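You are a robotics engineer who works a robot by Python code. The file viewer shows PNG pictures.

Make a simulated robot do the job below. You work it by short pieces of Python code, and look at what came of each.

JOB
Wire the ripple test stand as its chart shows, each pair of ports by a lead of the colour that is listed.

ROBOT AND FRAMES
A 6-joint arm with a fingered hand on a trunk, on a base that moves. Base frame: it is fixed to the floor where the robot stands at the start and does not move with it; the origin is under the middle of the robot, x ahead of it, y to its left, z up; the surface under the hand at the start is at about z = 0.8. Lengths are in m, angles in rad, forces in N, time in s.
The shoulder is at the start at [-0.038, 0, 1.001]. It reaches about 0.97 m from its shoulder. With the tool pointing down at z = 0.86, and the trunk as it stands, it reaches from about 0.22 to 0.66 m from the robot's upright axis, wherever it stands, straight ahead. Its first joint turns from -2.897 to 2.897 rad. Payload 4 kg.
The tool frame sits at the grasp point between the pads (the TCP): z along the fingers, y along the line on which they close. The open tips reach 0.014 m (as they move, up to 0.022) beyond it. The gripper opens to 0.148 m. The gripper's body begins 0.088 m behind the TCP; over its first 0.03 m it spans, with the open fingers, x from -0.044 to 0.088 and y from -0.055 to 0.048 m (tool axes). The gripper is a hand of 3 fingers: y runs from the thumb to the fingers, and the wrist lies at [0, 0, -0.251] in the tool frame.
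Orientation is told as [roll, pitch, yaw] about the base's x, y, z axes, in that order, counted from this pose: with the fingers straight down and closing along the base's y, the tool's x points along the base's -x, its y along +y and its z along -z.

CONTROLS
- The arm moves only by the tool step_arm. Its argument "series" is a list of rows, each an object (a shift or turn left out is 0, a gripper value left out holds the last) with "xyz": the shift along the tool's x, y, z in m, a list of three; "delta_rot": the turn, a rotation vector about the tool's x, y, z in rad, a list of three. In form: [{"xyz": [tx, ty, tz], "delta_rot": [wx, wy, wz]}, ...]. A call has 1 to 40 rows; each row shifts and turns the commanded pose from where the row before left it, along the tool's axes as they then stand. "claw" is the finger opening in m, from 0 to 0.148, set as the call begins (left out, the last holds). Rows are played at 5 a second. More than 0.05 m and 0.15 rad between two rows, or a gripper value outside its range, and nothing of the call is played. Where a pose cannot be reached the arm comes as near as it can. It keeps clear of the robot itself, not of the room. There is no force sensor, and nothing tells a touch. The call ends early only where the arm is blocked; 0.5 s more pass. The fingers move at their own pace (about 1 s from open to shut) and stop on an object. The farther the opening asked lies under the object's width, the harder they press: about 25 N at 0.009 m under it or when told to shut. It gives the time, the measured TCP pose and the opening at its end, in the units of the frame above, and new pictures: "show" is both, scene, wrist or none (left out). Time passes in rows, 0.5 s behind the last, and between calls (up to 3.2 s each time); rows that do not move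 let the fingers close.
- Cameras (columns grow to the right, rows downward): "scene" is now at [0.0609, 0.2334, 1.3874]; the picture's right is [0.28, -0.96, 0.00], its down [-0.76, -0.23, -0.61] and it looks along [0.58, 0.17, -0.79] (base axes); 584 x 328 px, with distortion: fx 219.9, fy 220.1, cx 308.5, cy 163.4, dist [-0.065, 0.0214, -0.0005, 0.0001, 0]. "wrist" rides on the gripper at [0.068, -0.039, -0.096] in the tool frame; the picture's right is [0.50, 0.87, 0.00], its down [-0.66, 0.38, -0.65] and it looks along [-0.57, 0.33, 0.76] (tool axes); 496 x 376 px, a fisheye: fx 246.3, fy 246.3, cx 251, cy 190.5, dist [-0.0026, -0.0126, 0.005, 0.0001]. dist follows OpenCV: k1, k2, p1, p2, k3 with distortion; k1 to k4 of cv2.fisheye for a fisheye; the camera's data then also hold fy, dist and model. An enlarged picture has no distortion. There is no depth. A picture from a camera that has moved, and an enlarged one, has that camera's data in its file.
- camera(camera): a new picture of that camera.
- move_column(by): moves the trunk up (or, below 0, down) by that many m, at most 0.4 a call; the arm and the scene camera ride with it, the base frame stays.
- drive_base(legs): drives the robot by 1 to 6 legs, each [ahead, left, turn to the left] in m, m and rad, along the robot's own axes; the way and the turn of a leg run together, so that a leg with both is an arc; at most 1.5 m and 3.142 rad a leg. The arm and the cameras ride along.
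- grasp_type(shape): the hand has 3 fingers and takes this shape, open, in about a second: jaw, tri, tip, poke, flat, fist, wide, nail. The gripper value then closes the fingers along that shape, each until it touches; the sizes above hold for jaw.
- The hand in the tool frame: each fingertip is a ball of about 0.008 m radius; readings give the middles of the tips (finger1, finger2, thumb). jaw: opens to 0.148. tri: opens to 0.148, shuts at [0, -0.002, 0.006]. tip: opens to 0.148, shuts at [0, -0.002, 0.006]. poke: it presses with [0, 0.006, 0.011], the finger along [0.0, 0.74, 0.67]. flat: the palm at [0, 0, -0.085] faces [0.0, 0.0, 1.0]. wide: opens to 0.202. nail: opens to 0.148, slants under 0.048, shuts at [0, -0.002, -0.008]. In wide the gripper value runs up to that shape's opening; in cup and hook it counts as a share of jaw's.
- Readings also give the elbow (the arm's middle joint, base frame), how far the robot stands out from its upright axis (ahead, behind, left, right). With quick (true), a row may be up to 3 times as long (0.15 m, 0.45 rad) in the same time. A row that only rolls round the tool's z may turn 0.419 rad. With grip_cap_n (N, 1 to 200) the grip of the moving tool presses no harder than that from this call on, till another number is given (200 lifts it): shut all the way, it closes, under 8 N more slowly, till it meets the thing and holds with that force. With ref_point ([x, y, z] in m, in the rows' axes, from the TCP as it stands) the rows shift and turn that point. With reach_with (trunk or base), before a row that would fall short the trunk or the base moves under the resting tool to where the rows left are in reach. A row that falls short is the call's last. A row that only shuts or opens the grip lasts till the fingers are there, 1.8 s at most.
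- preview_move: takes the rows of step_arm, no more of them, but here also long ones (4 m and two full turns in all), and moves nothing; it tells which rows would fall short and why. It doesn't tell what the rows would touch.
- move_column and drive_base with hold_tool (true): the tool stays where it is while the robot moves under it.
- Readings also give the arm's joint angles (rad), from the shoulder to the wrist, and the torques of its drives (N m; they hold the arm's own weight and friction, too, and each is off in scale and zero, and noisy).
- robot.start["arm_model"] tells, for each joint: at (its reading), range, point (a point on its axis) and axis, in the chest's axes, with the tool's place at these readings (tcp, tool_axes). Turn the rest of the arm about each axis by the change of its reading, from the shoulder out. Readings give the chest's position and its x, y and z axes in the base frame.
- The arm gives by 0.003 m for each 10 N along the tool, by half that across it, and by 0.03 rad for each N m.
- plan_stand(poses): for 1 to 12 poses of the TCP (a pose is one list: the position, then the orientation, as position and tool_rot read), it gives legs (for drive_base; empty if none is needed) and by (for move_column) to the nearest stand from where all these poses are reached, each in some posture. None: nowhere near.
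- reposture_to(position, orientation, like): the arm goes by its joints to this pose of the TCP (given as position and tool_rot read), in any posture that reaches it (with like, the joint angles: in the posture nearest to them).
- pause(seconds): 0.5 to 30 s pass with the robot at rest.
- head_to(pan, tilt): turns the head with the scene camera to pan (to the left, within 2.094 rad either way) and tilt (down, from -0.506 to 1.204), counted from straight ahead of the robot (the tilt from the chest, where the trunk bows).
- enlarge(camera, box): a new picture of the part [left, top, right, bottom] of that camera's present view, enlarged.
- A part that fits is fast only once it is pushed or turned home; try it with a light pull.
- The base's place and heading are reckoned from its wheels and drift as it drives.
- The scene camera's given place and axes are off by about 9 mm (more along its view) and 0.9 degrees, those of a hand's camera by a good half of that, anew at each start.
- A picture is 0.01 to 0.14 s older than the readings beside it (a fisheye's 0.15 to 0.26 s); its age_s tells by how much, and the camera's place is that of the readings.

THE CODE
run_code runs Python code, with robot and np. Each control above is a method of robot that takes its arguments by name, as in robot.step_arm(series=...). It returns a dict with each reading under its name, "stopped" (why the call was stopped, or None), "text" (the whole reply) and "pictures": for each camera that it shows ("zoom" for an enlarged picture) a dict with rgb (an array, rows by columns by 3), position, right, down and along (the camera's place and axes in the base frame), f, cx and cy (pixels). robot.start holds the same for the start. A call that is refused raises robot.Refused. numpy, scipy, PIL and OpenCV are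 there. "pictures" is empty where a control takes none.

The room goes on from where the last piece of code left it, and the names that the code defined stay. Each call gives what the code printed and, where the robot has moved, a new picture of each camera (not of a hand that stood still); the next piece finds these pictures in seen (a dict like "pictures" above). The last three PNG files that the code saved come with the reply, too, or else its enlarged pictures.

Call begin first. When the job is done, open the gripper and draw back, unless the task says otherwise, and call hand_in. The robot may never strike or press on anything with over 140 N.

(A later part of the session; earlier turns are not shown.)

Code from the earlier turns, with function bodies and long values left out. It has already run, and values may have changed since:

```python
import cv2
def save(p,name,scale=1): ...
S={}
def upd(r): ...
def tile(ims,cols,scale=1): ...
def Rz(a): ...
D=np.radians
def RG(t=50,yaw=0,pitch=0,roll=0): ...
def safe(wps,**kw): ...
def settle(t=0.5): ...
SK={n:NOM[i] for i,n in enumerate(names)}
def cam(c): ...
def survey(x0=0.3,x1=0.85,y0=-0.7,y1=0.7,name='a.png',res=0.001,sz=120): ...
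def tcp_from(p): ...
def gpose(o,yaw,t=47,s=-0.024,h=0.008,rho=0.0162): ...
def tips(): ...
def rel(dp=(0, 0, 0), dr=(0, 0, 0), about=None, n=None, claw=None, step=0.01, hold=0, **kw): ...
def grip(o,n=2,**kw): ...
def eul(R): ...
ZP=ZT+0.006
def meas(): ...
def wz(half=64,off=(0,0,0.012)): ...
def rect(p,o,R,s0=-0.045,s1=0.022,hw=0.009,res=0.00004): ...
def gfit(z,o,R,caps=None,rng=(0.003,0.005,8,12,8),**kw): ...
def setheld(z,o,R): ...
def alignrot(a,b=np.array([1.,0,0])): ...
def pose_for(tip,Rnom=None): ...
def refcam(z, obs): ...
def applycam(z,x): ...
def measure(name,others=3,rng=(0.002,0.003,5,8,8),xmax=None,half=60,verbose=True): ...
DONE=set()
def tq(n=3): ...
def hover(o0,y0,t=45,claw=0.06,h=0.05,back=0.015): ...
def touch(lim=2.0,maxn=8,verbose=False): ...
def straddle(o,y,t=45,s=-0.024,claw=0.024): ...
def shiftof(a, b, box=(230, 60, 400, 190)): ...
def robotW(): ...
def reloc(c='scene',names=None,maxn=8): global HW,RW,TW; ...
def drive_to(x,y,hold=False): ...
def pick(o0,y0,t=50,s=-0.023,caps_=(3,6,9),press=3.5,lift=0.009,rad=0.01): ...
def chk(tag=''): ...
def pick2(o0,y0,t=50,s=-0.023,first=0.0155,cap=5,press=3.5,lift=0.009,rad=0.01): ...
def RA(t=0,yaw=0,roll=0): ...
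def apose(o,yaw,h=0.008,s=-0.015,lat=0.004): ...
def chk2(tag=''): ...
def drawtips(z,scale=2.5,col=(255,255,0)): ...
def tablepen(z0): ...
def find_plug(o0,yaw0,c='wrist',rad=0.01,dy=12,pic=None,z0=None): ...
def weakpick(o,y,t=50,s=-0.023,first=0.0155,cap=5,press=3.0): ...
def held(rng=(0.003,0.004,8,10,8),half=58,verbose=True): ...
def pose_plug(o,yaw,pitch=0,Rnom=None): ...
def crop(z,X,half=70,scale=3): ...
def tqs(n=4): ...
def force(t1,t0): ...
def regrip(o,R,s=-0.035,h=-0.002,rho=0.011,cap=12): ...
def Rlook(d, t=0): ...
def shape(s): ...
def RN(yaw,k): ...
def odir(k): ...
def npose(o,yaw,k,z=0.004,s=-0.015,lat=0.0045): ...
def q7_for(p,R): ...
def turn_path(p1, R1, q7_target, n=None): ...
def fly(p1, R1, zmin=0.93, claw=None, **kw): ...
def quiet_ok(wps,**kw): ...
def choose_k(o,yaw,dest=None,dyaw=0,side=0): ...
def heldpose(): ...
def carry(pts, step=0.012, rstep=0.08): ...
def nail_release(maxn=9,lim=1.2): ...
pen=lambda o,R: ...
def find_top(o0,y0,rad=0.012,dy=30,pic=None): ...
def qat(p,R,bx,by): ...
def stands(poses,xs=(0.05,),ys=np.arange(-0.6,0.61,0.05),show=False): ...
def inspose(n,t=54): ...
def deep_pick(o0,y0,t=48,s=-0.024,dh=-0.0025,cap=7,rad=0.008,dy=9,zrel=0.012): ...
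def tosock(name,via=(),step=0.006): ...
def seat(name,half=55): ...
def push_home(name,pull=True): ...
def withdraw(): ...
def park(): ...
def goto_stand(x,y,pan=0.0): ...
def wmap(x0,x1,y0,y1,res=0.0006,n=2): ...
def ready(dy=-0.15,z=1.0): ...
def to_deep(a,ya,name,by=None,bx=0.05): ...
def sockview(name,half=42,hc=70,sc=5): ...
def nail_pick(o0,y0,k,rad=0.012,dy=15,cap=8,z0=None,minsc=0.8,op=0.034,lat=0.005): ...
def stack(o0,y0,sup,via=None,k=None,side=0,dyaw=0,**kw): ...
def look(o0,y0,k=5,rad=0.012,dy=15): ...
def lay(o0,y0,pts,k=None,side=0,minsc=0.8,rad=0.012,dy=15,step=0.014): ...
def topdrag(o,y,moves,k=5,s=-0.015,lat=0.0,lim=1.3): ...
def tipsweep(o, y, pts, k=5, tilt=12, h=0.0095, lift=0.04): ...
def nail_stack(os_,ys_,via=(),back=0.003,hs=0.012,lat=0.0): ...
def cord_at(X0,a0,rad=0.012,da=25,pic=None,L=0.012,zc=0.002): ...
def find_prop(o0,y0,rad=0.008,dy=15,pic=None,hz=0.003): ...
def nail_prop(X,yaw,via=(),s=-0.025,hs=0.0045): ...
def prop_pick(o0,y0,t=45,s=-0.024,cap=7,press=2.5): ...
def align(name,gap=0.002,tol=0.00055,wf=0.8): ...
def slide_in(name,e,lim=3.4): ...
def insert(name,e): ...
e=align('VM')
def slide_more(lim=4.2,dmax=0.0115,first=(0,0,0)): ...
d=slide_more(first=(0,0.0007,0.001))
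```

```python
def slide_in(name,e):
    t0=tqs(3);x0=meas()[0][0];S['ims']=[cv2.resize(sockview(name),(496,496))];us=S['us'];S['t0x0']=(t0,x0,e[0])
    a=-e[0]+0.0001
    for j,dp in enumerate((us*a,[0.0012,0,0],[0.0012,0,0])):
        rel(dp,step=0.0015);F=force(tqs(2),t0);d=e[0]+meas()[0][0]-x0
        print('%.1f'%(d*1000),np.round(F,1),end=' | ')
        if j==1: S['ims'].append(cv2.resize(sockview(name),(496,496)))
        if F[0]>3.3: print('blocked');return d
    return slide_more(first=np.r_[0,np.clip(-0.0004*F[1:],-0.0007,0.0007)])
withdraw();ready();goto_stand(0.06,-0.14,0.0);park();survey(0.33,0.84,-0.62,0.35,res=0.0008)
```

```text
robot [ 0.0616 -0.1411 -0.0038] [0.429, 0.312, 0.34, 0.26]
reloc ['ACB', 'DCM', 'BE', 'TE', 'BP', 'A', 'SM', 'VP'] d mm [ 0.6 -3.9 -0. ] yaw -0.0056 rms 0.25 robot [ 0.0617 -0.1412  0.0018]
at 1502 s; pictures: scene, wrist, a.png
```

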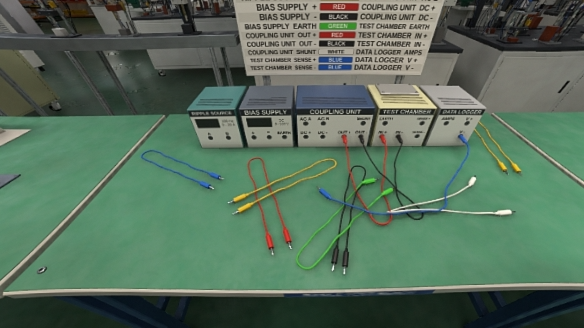

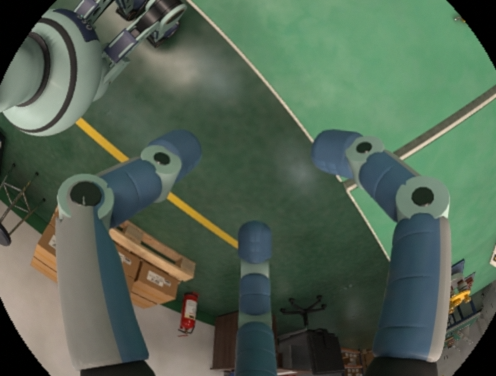

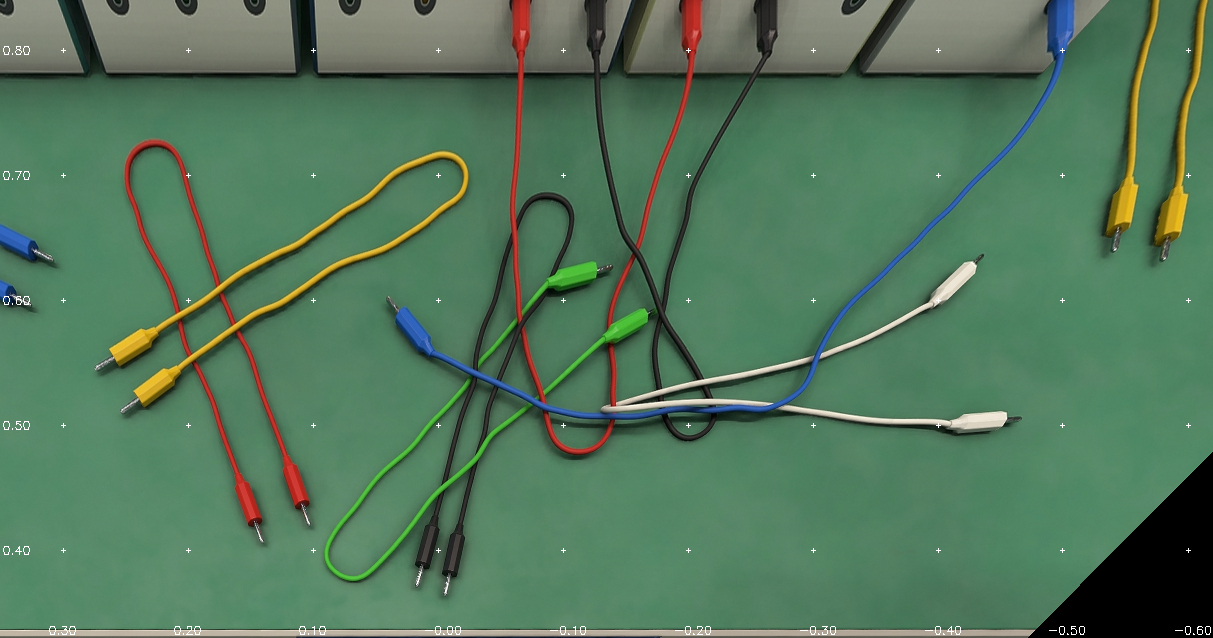

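```python
ready();SUP=look([0.625,-0.425],-45,rad=0.015)
def cross(sup,yaw):
    c=sup[0]-0.015*Rz(D(sup[1]))[:,0];return c+0.015*Rz(D(yaw))[:,0],yaw
o,y=nail_pick([0.588,0.03,ZP],35,5);S['yawu']=y
carry([(o[0],o[1],0.03,y),(0.58,-0.04,0.13,25),(0.59,-0.2,0.16,0),(0.61,-0.33,0.13,-15),(0.64,-0.38,0.06,-25)],step=0.016)
os_,ys_,inf=find_plug(SUP[0],SUP[1],rad=0.012);print(os_,ys_,inf);save(S['ov'],'a.png',0.6)
```

```text
look [ 0.6234 -0.4223  0.8065] -46.5 {'sc': np.float64(1.81), 'dz': np.float64(-0.1), 'pitch': np.float64(0.2)}
found [0.5882 0.0306 0.8065] 39.2 {'sc': np.float64(1.53), 'dz': np.float64(-0.4), 'pitch': np.float64(0.0)}
touch z -0.0010 o 0.0142 gap 0.0219 [0.015  0.0121 0.0132]
carried [ 0.6397 -0.38    0.8661] o 0.0143 gap 0.0214
[ 0.6246 -0.4225  0.8065] -44.41267037363434 {'sc': np.float64(2.08), 'dz': np.float64(0.1), 'pitch': np.float64(0.2)}
at 1535 s; pictures: scene, wrist, a.png
```

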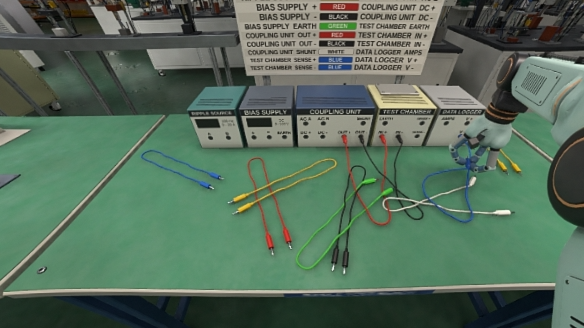

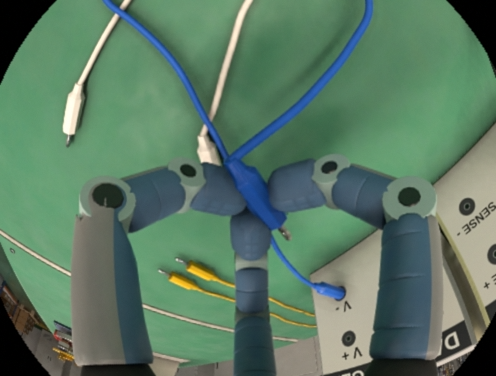

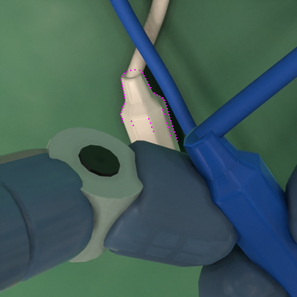

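```python
sup=cross((SUP[0],SUP[1]),-32)
a,ya=nail_stack(*sup,back=0.002)
print([np.round(x,2).tolist() for x in stands([gpose(a,ya,48,h=0.015),inspose('SM')],xs=(0.05,-0.04),ys=np.arange(-0.75,0.3,0.05))[:5]])
```

```text
carried [ 0.6226 -0.4184  0.8276] o 0.0143 gap 0.0214
stack at [ 0.6228 -0.4179  0.8186] -32.0 target [ 0.6241 -0.4183  0.8065]
top [ 0.6234 -0.4168  0.8126] [ -7.5  11.7 -44.7] sc 1.45
[[0.54, 0.05, 0.1], [0.43, -0.04, -0.35], [0.38, -0.04, -0.65], [0.35, 0.05, 0.05], [0.32, -0.04, -0.4]]
at 1552 s; pictures: scene, wrist, a.png
```

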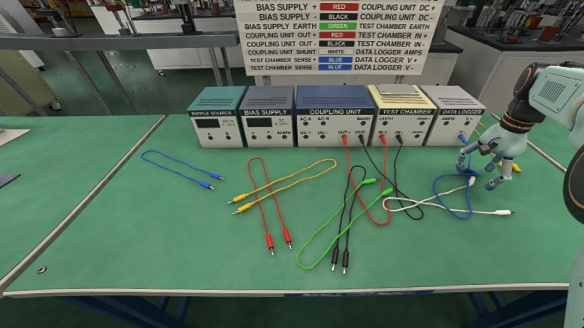

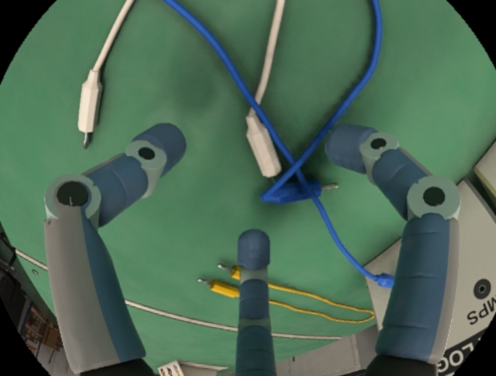

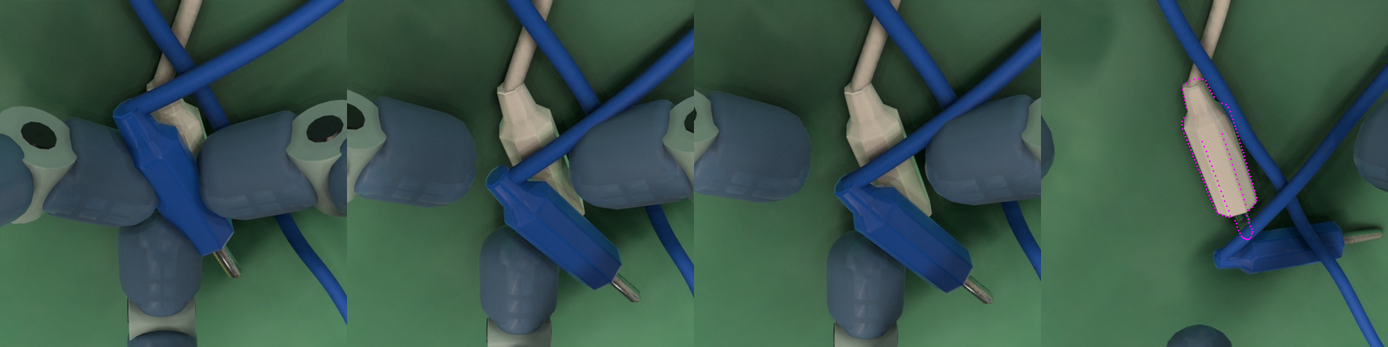

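```python
A=wmap(0.56,0.78,-0.52,-0.30,res=0.0004)
oc,yc,inf=find_plug([0.668,-0.412],40,rad=0.025,dy=30);print(oc,yc,inf);B=S['ov']
rel([-0.03,0,0.08],step=0.02);park();C=survey(0.38,0.82,-0.62,-0.10,res=0.0008)
save(np.hstack([A,cv2.resize(B,(550,550)),C[:550]]),'a.png')
```

```text
[ 0.6635 -0.4183  0.8065] 39.917381096332335 {'sc': np.float64(1.09), 'dz': np.float64(0.2), 'pitch': np.float64(0.2)}
at 1557 s; pictures: scene, wrist, a.png
```

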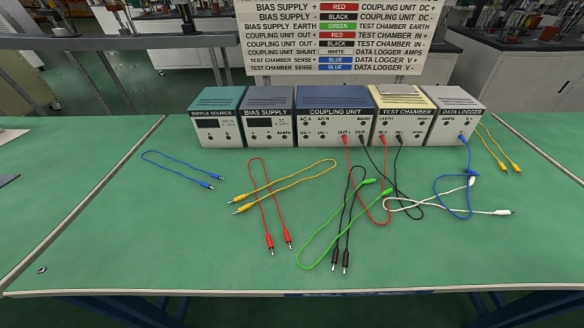

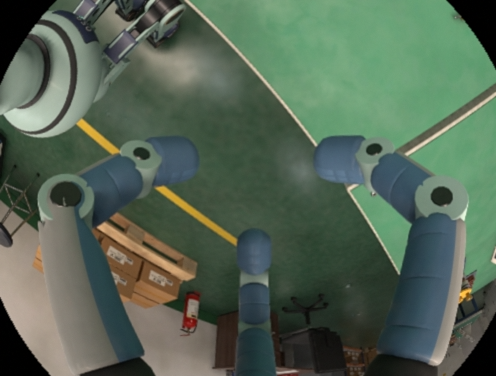

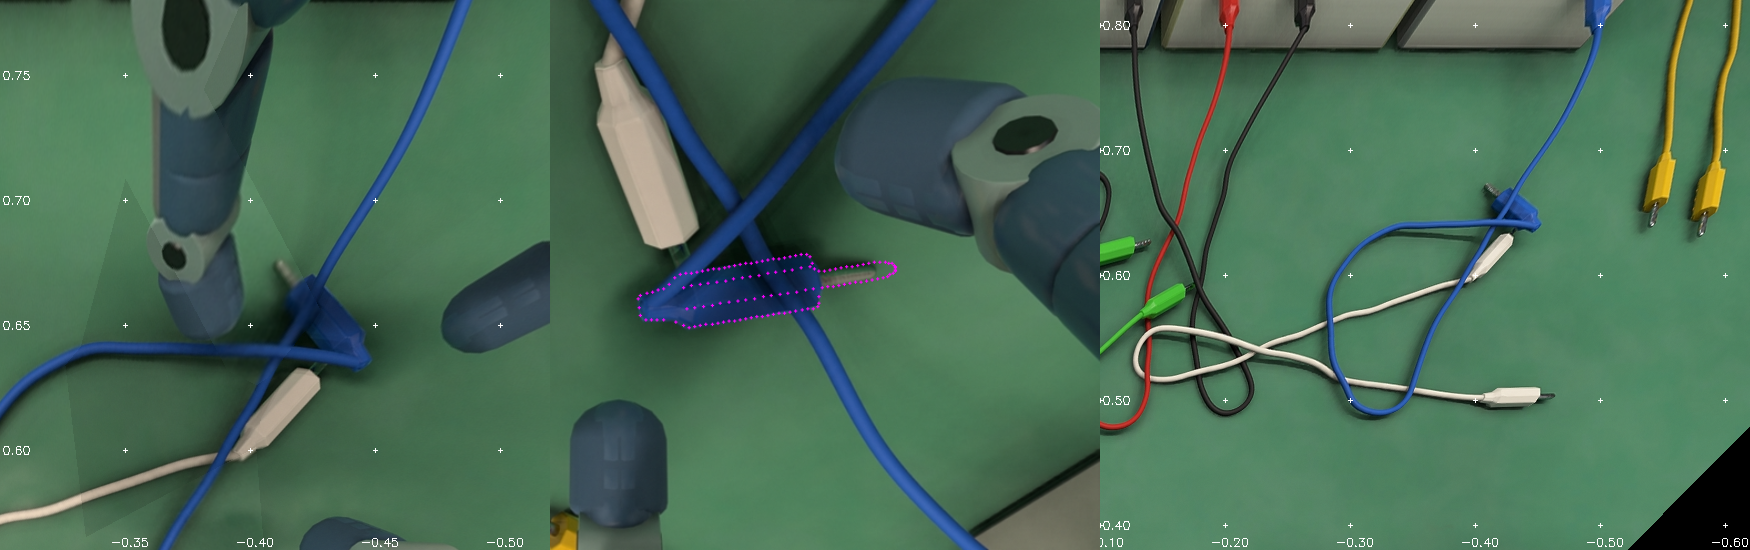

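```python
ready();goto_stand(0.06,-0.36,-0.1);shape('nail')
p,R=npose([0.66,-0.42,ZP],0,5,z=0.06);fly(p,R,claw=0.075)
oc,yc,inf=find_plug([0.6635,-0.418],40,rad=0.008,dy=9);print(oc,yc,inf)
cen=oc-0.036*Rz(D(yc))[:,0]
pts=[tuple((cen+r*Rz(D(a_))[:,0])[:2]) for a_,r in ((yc+22,0.044),(yc+5,0.043),(yc-15,0.041),(yc-35,0.039),(yc-55,0.037),(yc-65,0.036),(yc-55,0.038))]
print(np.round(pts,3));tipsweep([0,0,0],0,pts)
save(wmap(0.56,0.78,-0.54,-0.30,res=0.0004),'a.png')
```

```text
robot [ 0.0613 -0.3638 -0.0072] [0.437, 0.312, 0.334, 0.26]
reloc ['TE', 'ACB', 'SM', 'DCM', 'VP', 'BE', 'BP', 'A'] d mm [ 1.5 -3.1 -0. ] yaw -0.003 rms 0.21 robot [ 0.0608 -0.363  -0.0042]
[ 0.6649 -0.4183  0.8065] 33.17955170428997 {'sc': np.float64(0.95), 'dz': np.float64(-0.4), 'pitch': np.float64(0.4)}
[[ 0.66  -0.402]
 [ 0.669 -0.411]
 [ 0.674 -0.425]
 [ 0.674 -0.439]
 [ 0.669 -0.452]
 [ 0.665 -0.457]
 [ 0.67  -0.452]]
off [ 1.  -0.7 -0.7] tips h [0.018 0.033 0.034]
at 1579 s; pictures: scene, wrist, a.png
```

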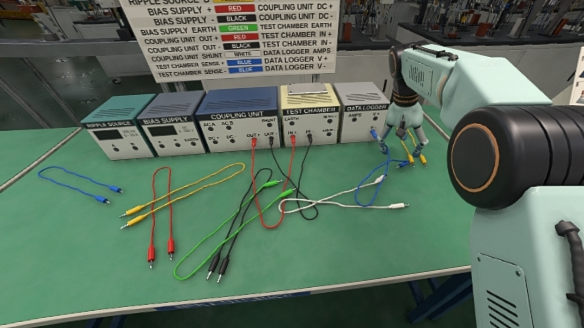

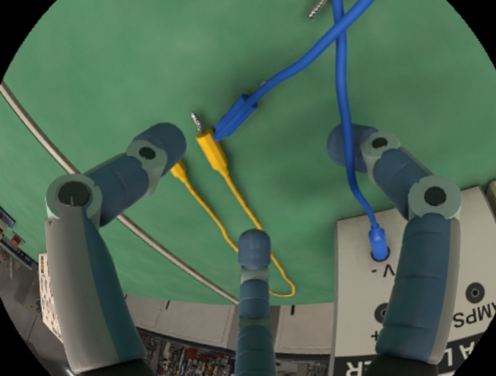

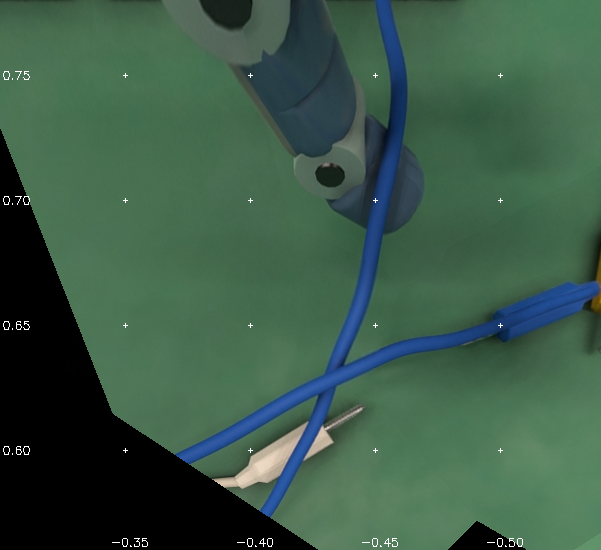

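```python
rel([0,0.012,-0.012],step=0.004);rel([0,0.022,0],step=0.004);settle();A=cam('wrist')['rgb']
rel([-0.02,0.0,0.05],step=0.008);settle()
p,R=npose([0.66,-0.52,ZP],-20,5,z=0.085);safe([(p,R)],step=0.02);settle()
B=wmap(0.56,0.76,-0.62,-0.40,res=0.0004);save(np.hstack([cv2.resize(A,(660,500)),B[:500]]),'a.png')
```

```text
at 1586 s; pictures: scene, wrist, a.png
```

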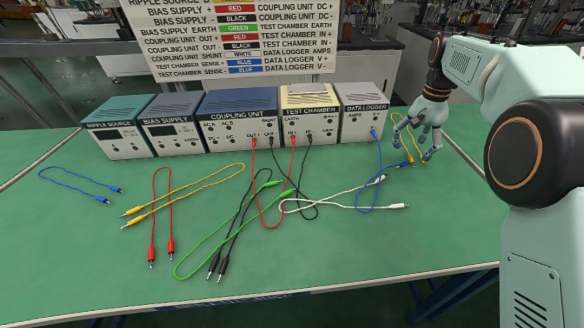

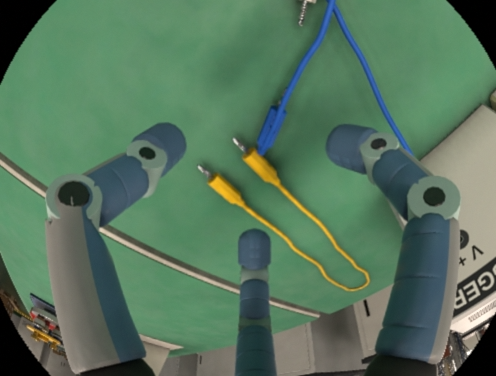

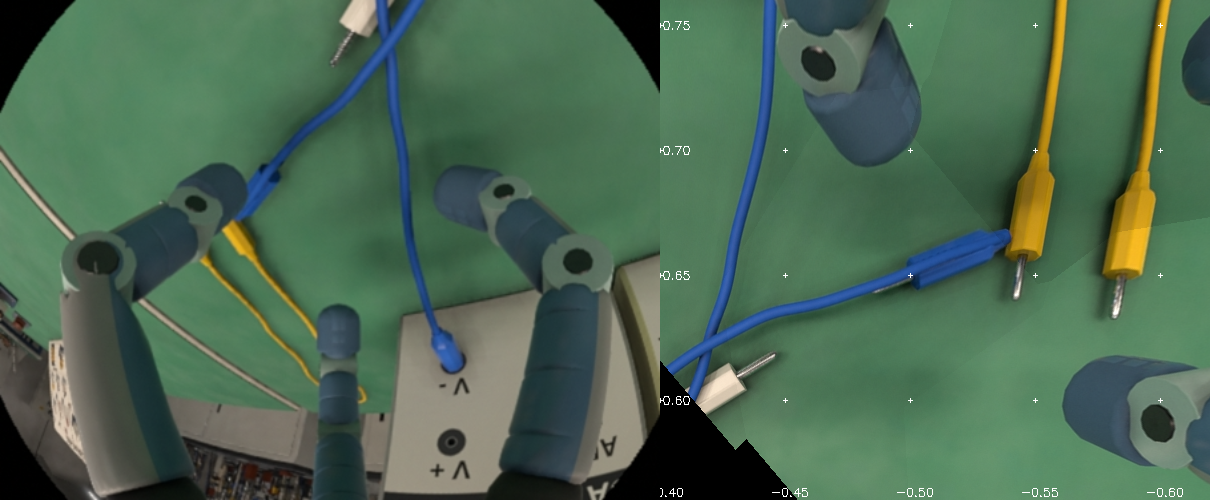

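```python
SUPy=look([0.658,-0.545],173,k=choose_k([0.658,-0.545,ZP],173,side=0),rad=0.008,dy=9)
k=choose_k([0.651,-0.501,ZP],110,(0.69,-0.547),-115,side=1);print(k)
o,y=nail_pick([0.651,-0.501,ZP],110,k,rad=0.008,dy=12,minsc=0.6);S['yawu']=y;ims=[S['ovp'],wz(90,(0,0,0.01))]
carry([(0.645,-0.49,0.06,y)]);ims.append(wz(90,(0,0,0.01)))
carry([(0.63,-0.47,0.13,y)]);ims.append(wz(90,(0,0,0.01)));save(tile(ims,4),'a.png',0.8)
```

```text
look [ 0.6579 -0.5436  0.8065] 169.7 {'sc': np.float64(1.74), 'dz': np.float64(-0.6), 'pitch': np.float64(-0.1)}
1
found [ 0.6496 -0.5013  0.8065] 112.1 {'sc': np.float64(1.48), 'dz': np.float64(0.1), 'pitch': np.float64(-0.2)}
touch z -0.0014 o 0.0126 gap 0.0212 [0.0104 0.0104 0.015 ]
carried [ 0.644  -0.489   0.8667] o 0.0126 gap 0.0212
carried [ 0.6295 -0.4709  0.9364] o 0.0126 gap 0.0211
at 1613 s; pictures: scene, wrist, a.png
```

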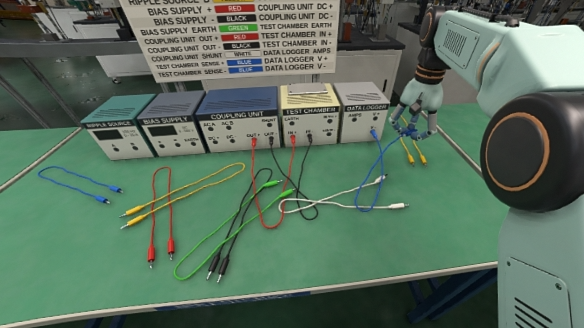

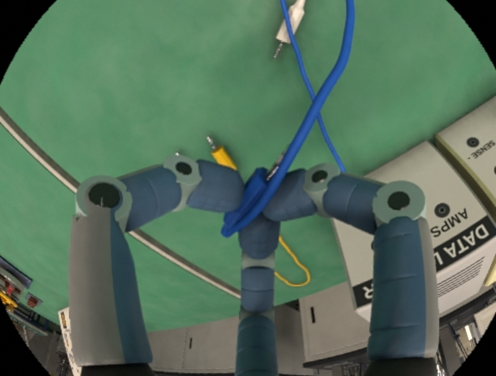

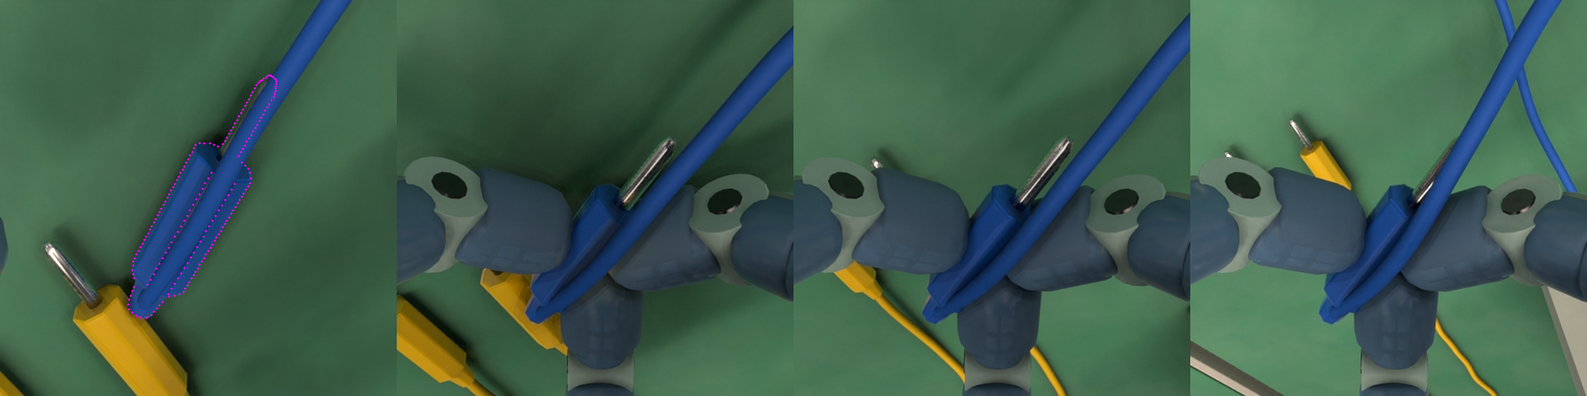

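```python
carry([(0.60,-0.52,0.06,75),(0.586,-0.55,0.02,35),(0.586,-0.55,0.0055,32)]);A=wz(100,(0,0,0.0))
touch(1.2,maxn=9);o,y=heldpose();rel([0,0,0.001]);grip(0.022,3,grip_cap_n=200);grip(0.032,2);grip(0.052,3);settle();B=wz(110,(0,0,0.0))
rel([0,0,0.02],step=0.005);C=wz(110,(0,0,0.0));rel([0,0,0.03],step=0.008);grip(0.075);settle();S.pop('yawu',None)
save(np.hstack([A['rgb'],B['rgb'],C['rgb'],wmap(0.48,0.68,-0.66,-0.46,res=0.0004)[:496]]),'a.png',0.8)
```

```text
carried [ 0.5859 -0.5508  0.8112] o 0.0118 gap 0.0207
at 1632 s; pictures: scene, wrist, a.png
```

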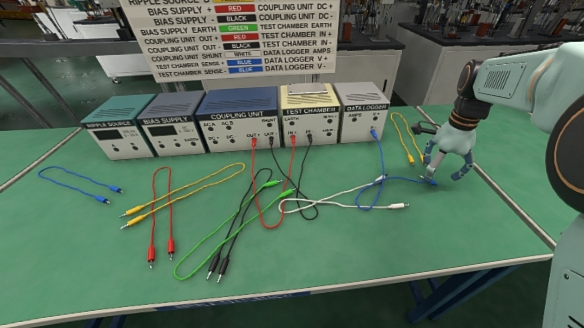

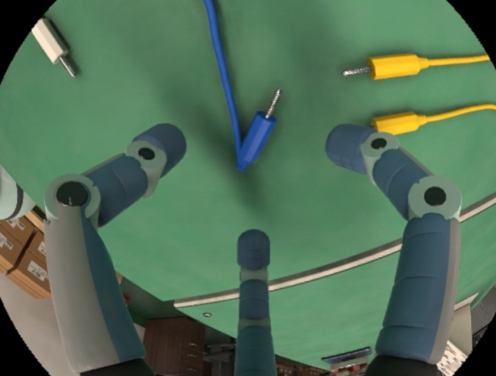

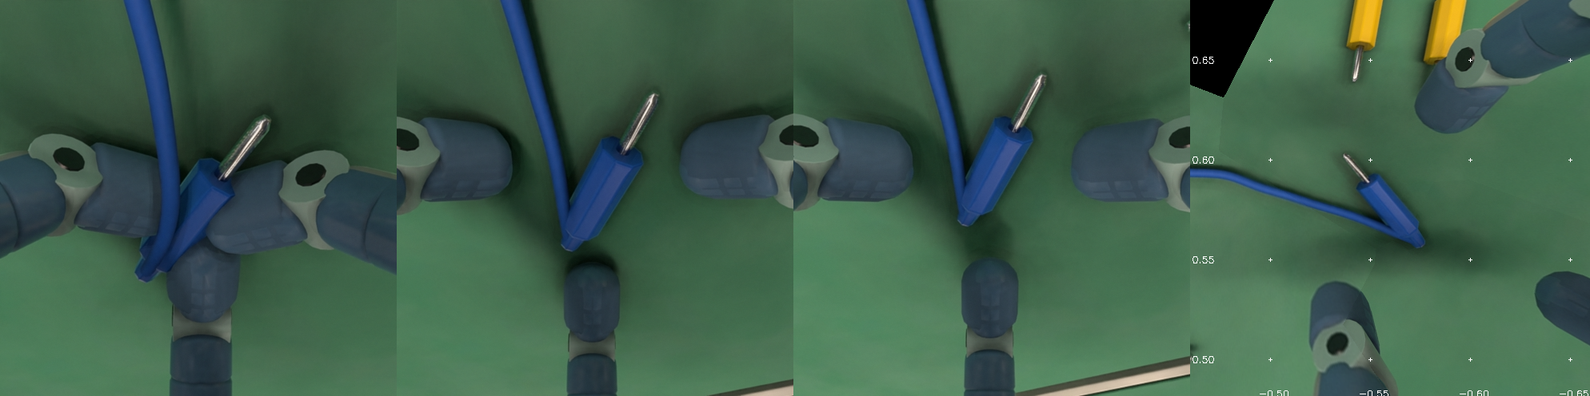

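```python
oc,yc,inf=find_plug([0.588,-0.548],40,rad=0.008,dy=9);print(oc,yc,inf)
cen=oc-0.04*Rz(D(yc))[:,0]
pts=[tuple((cen+r*Rz(D(a_))[:,0])[:2]) for a_,r in ((yc+15,0.052),(yc,0.05),(yc-15,0.048),(yc-30,0.047),(yc-45,0.046),(yc-58,0.046),(yc-50,0.046))]
tipsweep([0,0,0],0,pts)
p,R=npose([0.60,-0.58,ZP],-20,5,z=0.06);safe([(p,R)],step=0.02);settle()
save(wmap(0.50,0.72,-0.66,-0.44,res=0.0004),'a.png')
```

```text
[ 0.5892 -0.5478  0.8065] 40.37902900722599 {'sc': np.float64(1.45), 'dz': np.float64(0.1), 'pitch': np.float64(-0.2)}
off [ 0.2 -0.6  1.2] tips h [0.016 0.03  0.032]
at 1646 s; pictures: scene, wrist, a.png
```

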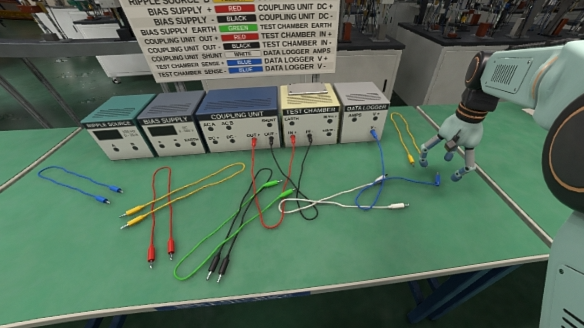

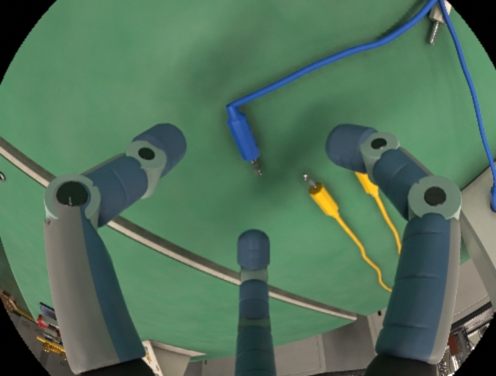

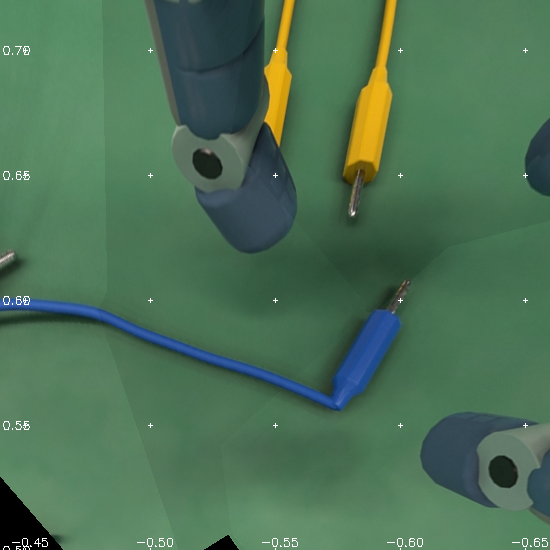

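```python
os_,ys_,inf=find_plug(SUPy[0],SUPy[1],rad=0.008,dy=9);print(os_,ys_,inf)
SUPy=look(SUPy[0],SUPy[1],k=2,rad=0.008,dy=9)
sup=cross(SUPy,SUPy[1]-180)
o,y=nail_pick([0.592,-0.594,ZP],-30,5);S['yawu']=y
a,ya=nail_stack(*sup,via=[(o[0],o[1],0.022,y),(0.70,-0.555,0.024,-12)],back=0.0,lat=0.0007)
```

```text
[ 0.6573 -0.5444  0.8065] 170.1775141227552 {'sc': np.float64(2.51), 'dz': np.float64(-0.1), 'pitch': np.float64(-0.1)}
look [ 0.6571 -0.5434  0.8065] 169.5 {'sc': np.float64(1.71), 'dz': np.float64(-0.3), 'pitch': np.float64(-0.7)}
found [ 0.5916 -0.5933  0.8065] -30.4 {'sc': np.float64(1.58), 'dz': np.float64(0.5), 'pitch': np.float64(-0.2)}
touch z 0.0001 o 0.015 gap 0.0223 [0.0156 0.0113 0.014 ]
carried [ 0.6857 -0.5486  0.8271] o 0.0149 gap 0.0222
stack at [ 0.6883 -0.548   0.8182] -10.8 target [ 0.6867 -0.5482  0.8065]
top [ 0.6881 -0.5477  0.8181] [ -0.5   0.6 -11.1] sc 1.75
at 1687 s; pictures: scene, wrist, a.png
```

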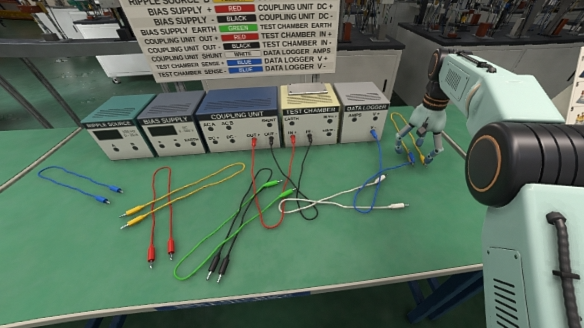

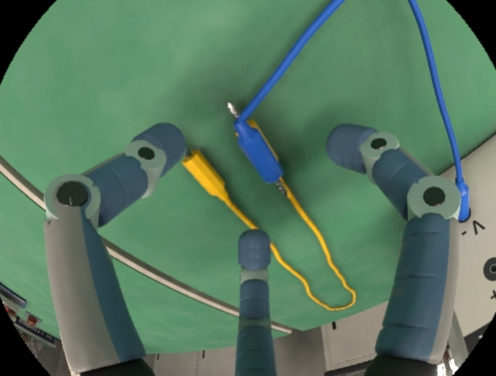

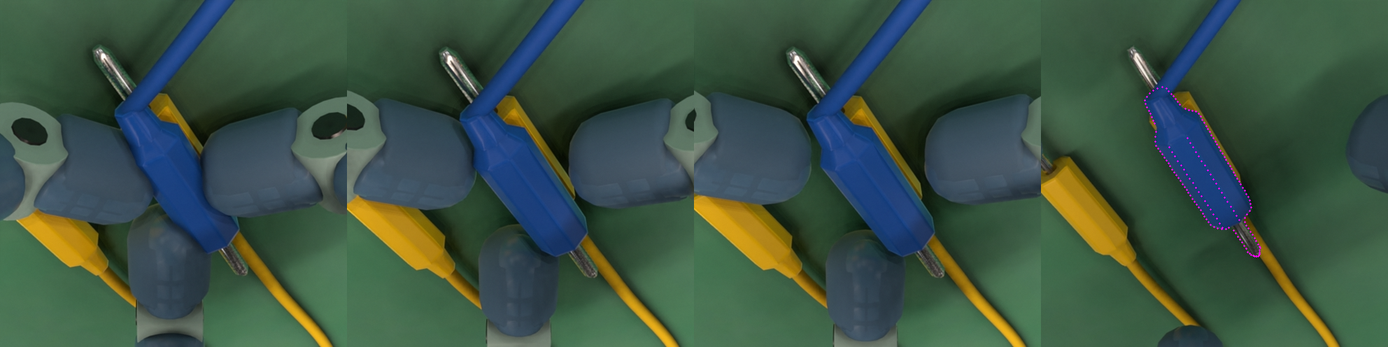

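```python
def best_stand(poses):
    c=stands(poses,xs=(0.06,0.0,-0.05),ys=np.arange(-0.8,0.71,0.05));print([np.round(x,2).tolist() for x in c[:4]]);return c[0]
def to_deep(a,ya,name,t=48,stand=None):
    rel([-0.04,0,0.07],step=0.02);shape('jaw')
    m,bx,by=best_stand([gpose(a,ya,t,h=0.015),inspose(name)]) if stand is None else (1,)+tuple(stand)
    rw=robotW();sg=-1 if by>(a[1]+SK[name][1])/2 else 1
    dy=sg*0.18;dy=np.clip(rw[1]+dy,-0.6,0.6)-rw[1] if False else dy
    fly([rw[0]+0.48,rw[1]+dy,0.99],RG(22,-sg*5),zmin=0.95,claw=0.06)
    drive_to(bx,by);upd(robot.head_to(pan=float(np.clip(np.arctan2((a[1]+SK[name][1])/2-by-0.2,0.65),-0.6,0.4)),tilt=0.72));settle();reloc('scene')
to_deep(a,ya,'SM')
sc=deep_pick(a,ya,dh=-0.004)
```

```text
[[1.32, 0.06, -0.05], [1.19, 0.06, 0.0], [1.09, 0.0, -0.05], [1.07, 0.06, -0.1]]
robot [ 0.0618 -0.0498 -0.0042] [0.535, 0.312, 0.344, 0.26]
reloc ['ACB', 'BE', 'DCM', 'BP', 'TE', 'A', 'SM', 'VP'] d mm [-0.5 -3.  -0. ] yaw -0.0058 rms 0.20 robot [ 0.0625 -0.0508  0.0016]
top [ 0.6889 -0.5483  0.8184] [ -2.2  -0.5 -10.5] sc 1.96
around z 0.8246 tiph [0.032  0.0162 0.015 ] rho [0.0151 0.0137 0.0156] tz [0.0051 0.0049 0.0058] o 0.017 tq [-21.01, -6.94] -0.38 tilt 48.0
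closed z 0.8251 tiph [0.0306 0.0172 0.0156] rho [0.0115 0.0125 0.0141] tz [0.0038 0.0059 0.0057] o 0.0121 tq [-20.49, -7.05] -0.35 tilt 48.1
held [ 0.689  -0.5466  0.8294] [-10.4   6.9  -2.6] sc 1.52 side s,y,h [-23.7 -10.1  -2.7 -21.9  13.6   0.3] top [-14.5  -3.4  11.8] o 0.0119
at 1717 s; pictures: scene, wrist, a.png
```

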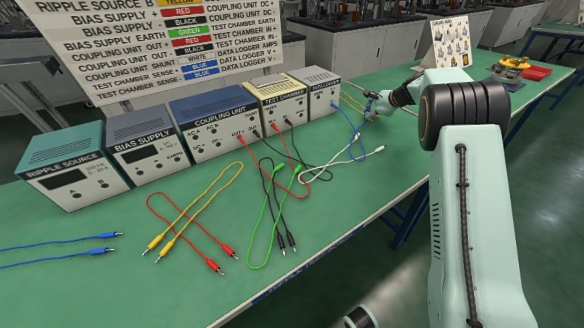

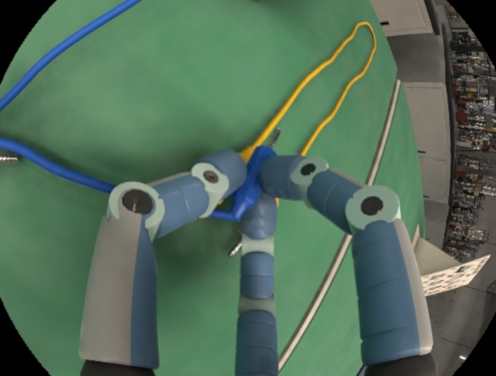

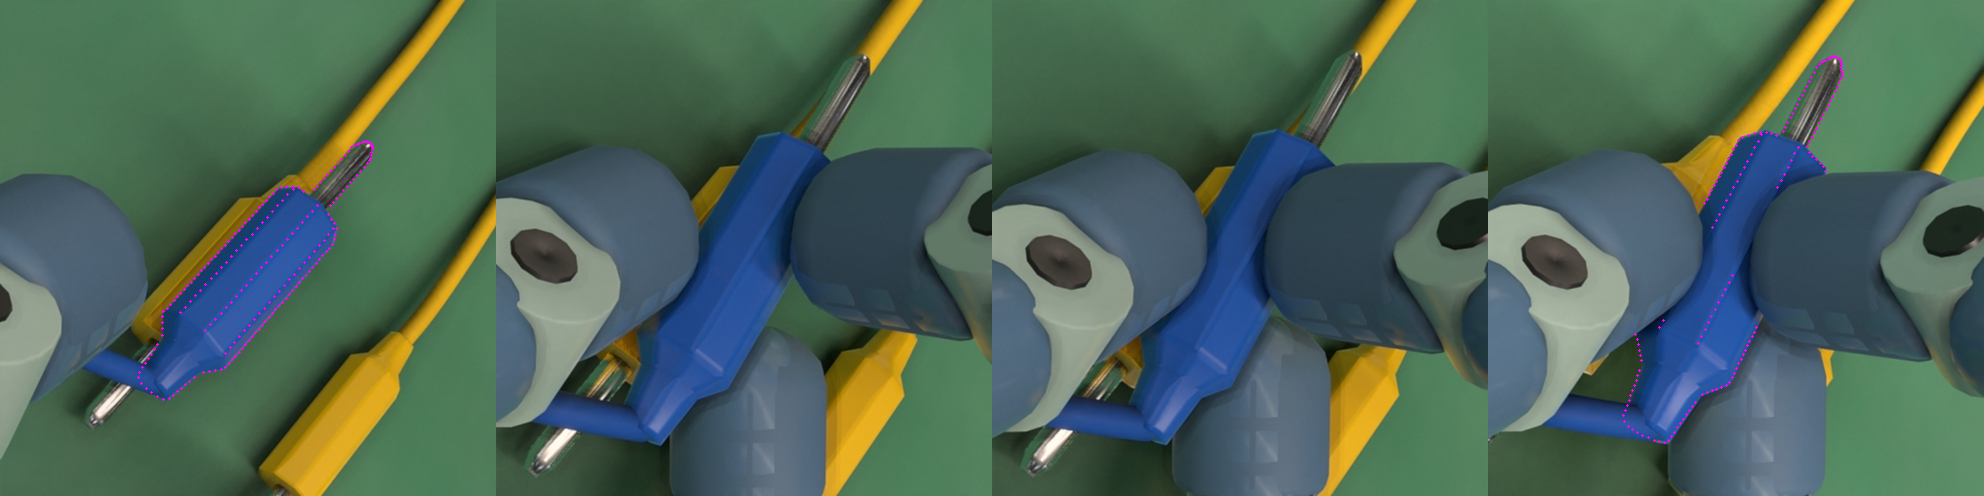

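```python
tosock('SM',via=[(0.715,-0.535,0.865,0),(0.745,-0.48,0.888,0),(0.75,-0.40,0.888,0),(0.742,-0.32,0.865,0)])
e=align('SM',wf=0.7);save(np.hstack([sockview('SM'),cv2.resize(S['ov'],(700,700))]),'a.png',0.7)
```

```text
held [ 0.7154 -0.5332  0.8645] [-10.    0.8  -0.3] sc 1.66 side s,y,h [-23.2 -10.6  -3.4 -21.7  13.2  -0.7] top [-14.4  -3.6  11.2] o 0.0119
held [ 0.7457 -0.4807  0.8896] [-9.4  0.1  0.1] sc 1.61 side s,y,h [-23.3 -10.5  -3.2 -21.7  13.2  -0.7] top [-14.5  -3.5  11.3] o 0.0119
held [ 0.7495 -0.3996  0.8888] [-10.3   0.5  -0.2] sc 1.50 side s,y,h [-23.5 -10.2  -2.9 -22.   13.6   0. ] top [-14.8  -3.3  11.8] o 0.0119
held [ 0.742  -0.3199  0.8652] [-9.2  0.5  0.1] sc 1.50 side s,y,h [-23.4 -10.3  -2.7 -22.   13.4  -0.3] top [-14.8  -3.2  11.9] o 0.0119
held [ 0.7387 -0.3004  0.8474] [-9.8  0.6 -0.3] sc 1.59 side s,y,h [-23.3 -10.3  -3.1 -21.9  13.5  -0.4] top [-15.7  -1.9  12.5] o 0.012
e[-11.2   0.2   1.5] p[-7.9 -8.2] r144 df2.2 py[-0.  0.] | e[-1.9  1.1  0.8] p[-0.4 -1. ] r145 df2.7 py[ 0. -1.] | e[-1.7  1.1  1.7] p[-0.3  0.1] r145 df2.7 py[ 0. -1.] 7
at 1740 s; pictures: scene, wrist, a.png
```

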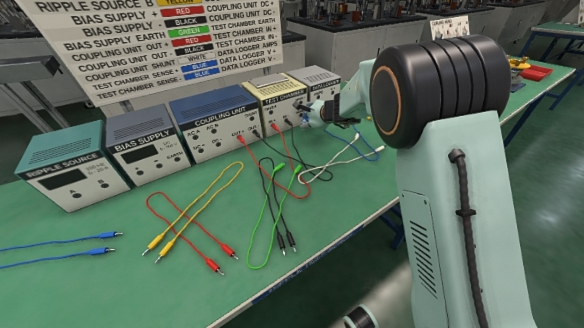

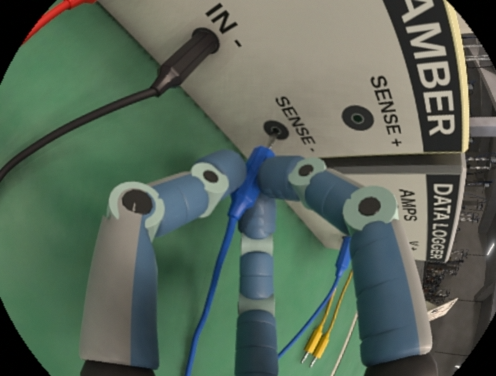

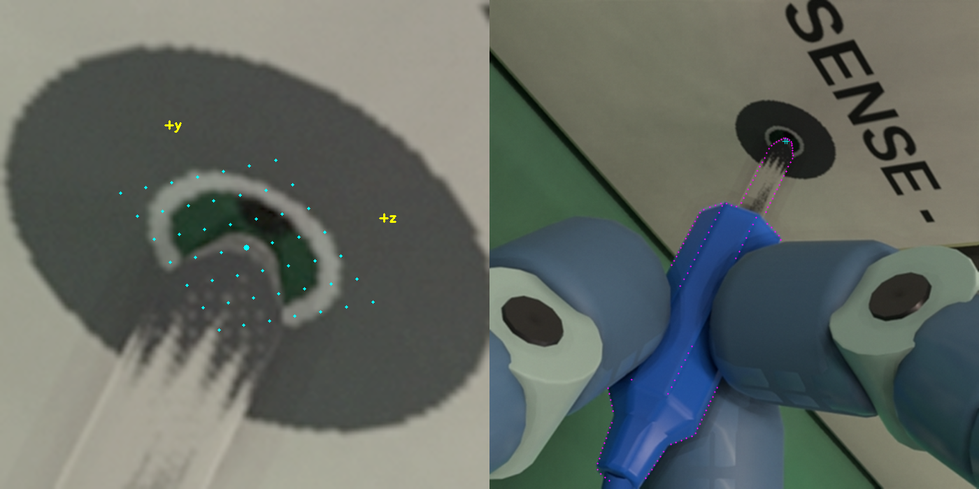

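```python
insert('SM',e);print(DONE)
```

```text
-0.3 [-1.1  0.5  0.2] | 0.9 [-0.2  0.1  0.1] | 2.8 [-0.8  0.1  0.2] | 5.1 [-0.1  0.   0.3] | 5.4 [-0.5  0.2 -0.2] | 6.3 [ 2.2  0.2 -0.8] | 9.5 [ 1.2  0.2 -0.7] | 11.0 [-0.1  0.6 -0.9] | 11.3 [ 1.9 -0.  -0.8] | 13.1 [ 3.4 -0.2  0.2] | 0.0114
SM gap mm 4.9 lat [-0.3 -0.3] rpy [-5.8 -1.7  1.5] sc 1.60 disc True
regrip [-3.3 -1.  -3.3] 0.0072 [0.012  0.0108 0.0104] [[-25.4, -3.0, 12.2], [-36.9, -8.6, -2.1], [-34.4, 9.6, -0.6]]
push [(1.6, 9.8), (2.1, 10.0), (5.6, 8.0), (6.8, 7.9), (7.2, 11.8)]
pull [(6.5, 3.0), (4.9, -1.0), (4.6, -3.2)]
SM gap mm -0.1 lat [-0.1 -0.1] rpy [-5.5 -0.2  0.3] sc 1.58 disc True
{'IM', 'SM', 'OM', 'VM', 'IP', 'OP'}
at 1783 s; pictures: scene, wrist, a.png
```

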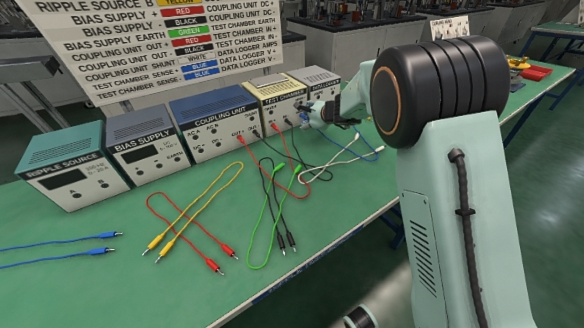

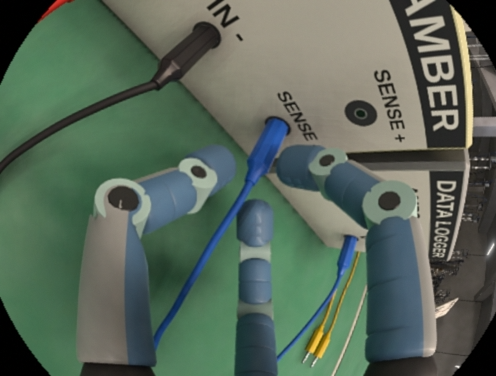

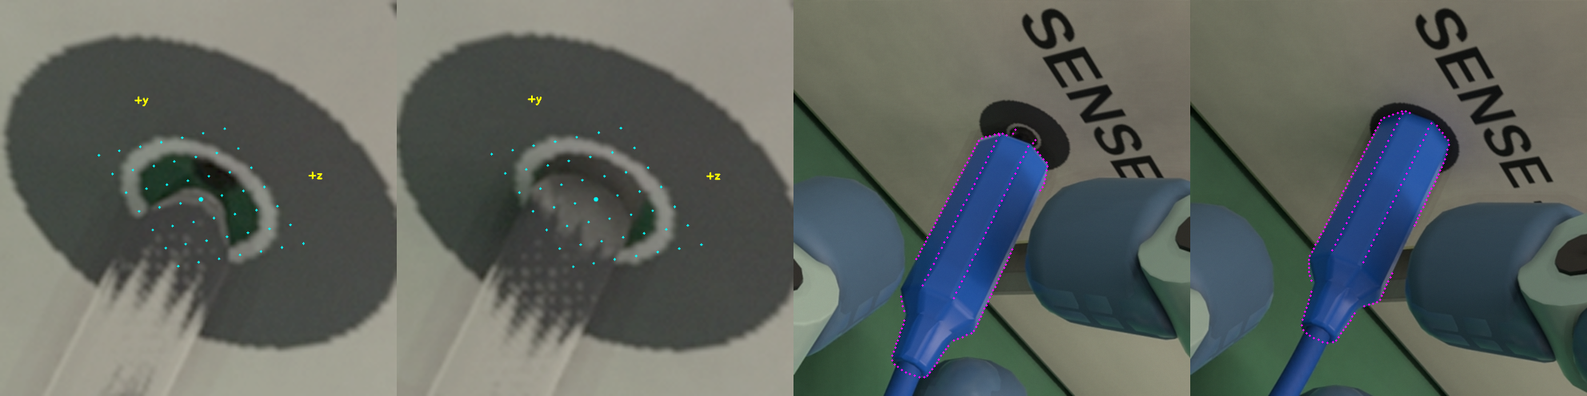

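```python
withdraw();park();upd(robot.head_to(pan=-0.3,tilt=0.78));settle();survey(0.33,0.86,-0.66,0.66,res=0.0009)
```

```text
at 1792 s; pictures: scene, wrist, a.png
```

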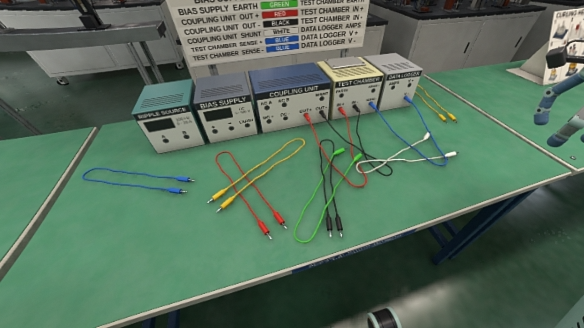

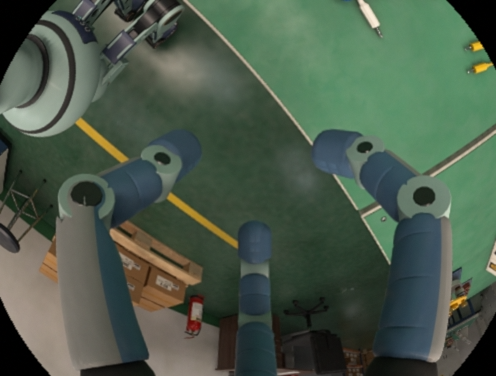

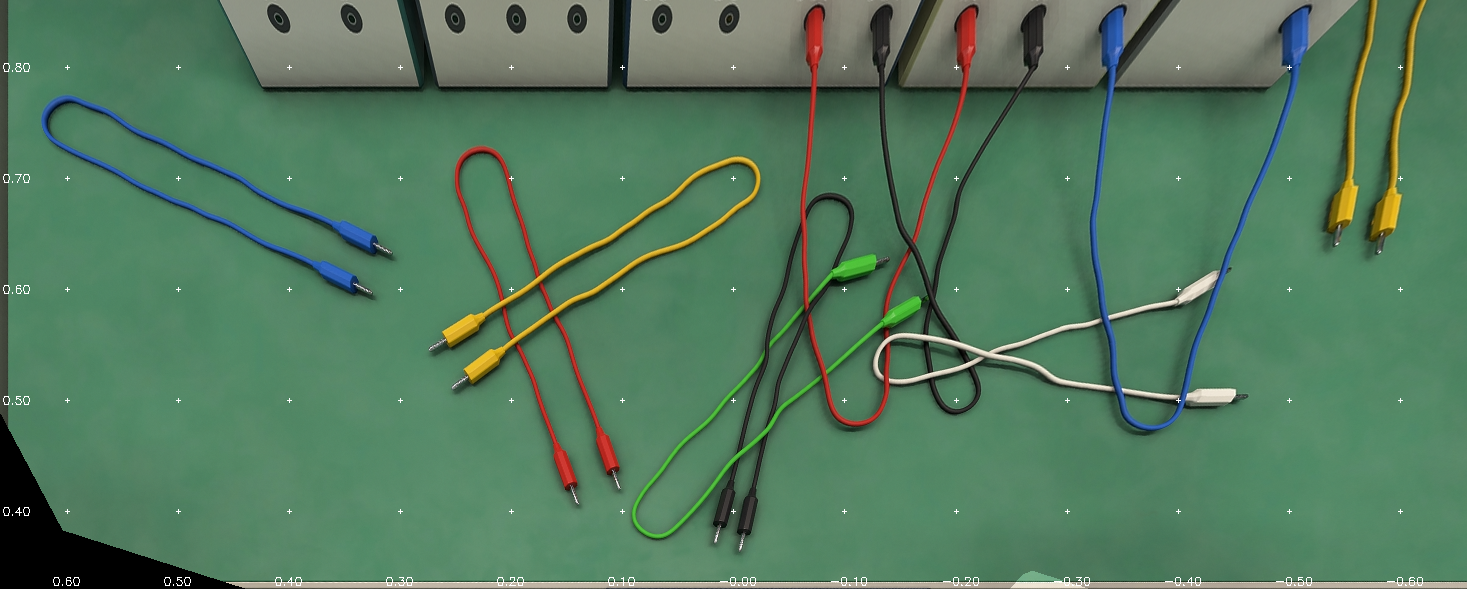

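```python
ready();goto_stand(0.06,-0.30,-0.1);shape('nail')
p,R=npose([0.59,-0.40,ZP],0,5,z=0.075);fly(p,R,claw=0.075)
A=wmap(0.45,0.69,-0.50,-0.26,res=0.00045);X,ac=cord_at([0.583,-0.372],-76)
tipsweep([0,0,0],0,[(X[0]+0.016,X[1]+0.004),(X[0]-0.035,X[1]+0.004),(X[0]-0.028,X[1]+0.004)],h=0.0085)
safe([(p,R)],step=0.015);settle();B=wmap(0.45,0.69,-0.50,-0.26,res=0.00045);save(np.hstack([A,B]),'a.png')
```

```text
robot [ 0.0565 -0.2997 -0.0104] [0.438, 0.312, 0.354, 0.26]
reloc ['SH', 'ACB', 'SP', 'DCP', 'BE', 'VP', 'BP', 'A'] d mm [ 1.5 -4.8 -0. ] yaw -0.0038 rms 0.20 robot [ 0.0562 -0.2977 -0.0066]
cord [ 0.5861 -0.3712  0.8025] -75.0 sc 0.58
off [ 1.6 -0.6  0. ] tips h [0.016 0.031 0.03 ]
at 1815 s; pictures: scene, wrist, a.png
```

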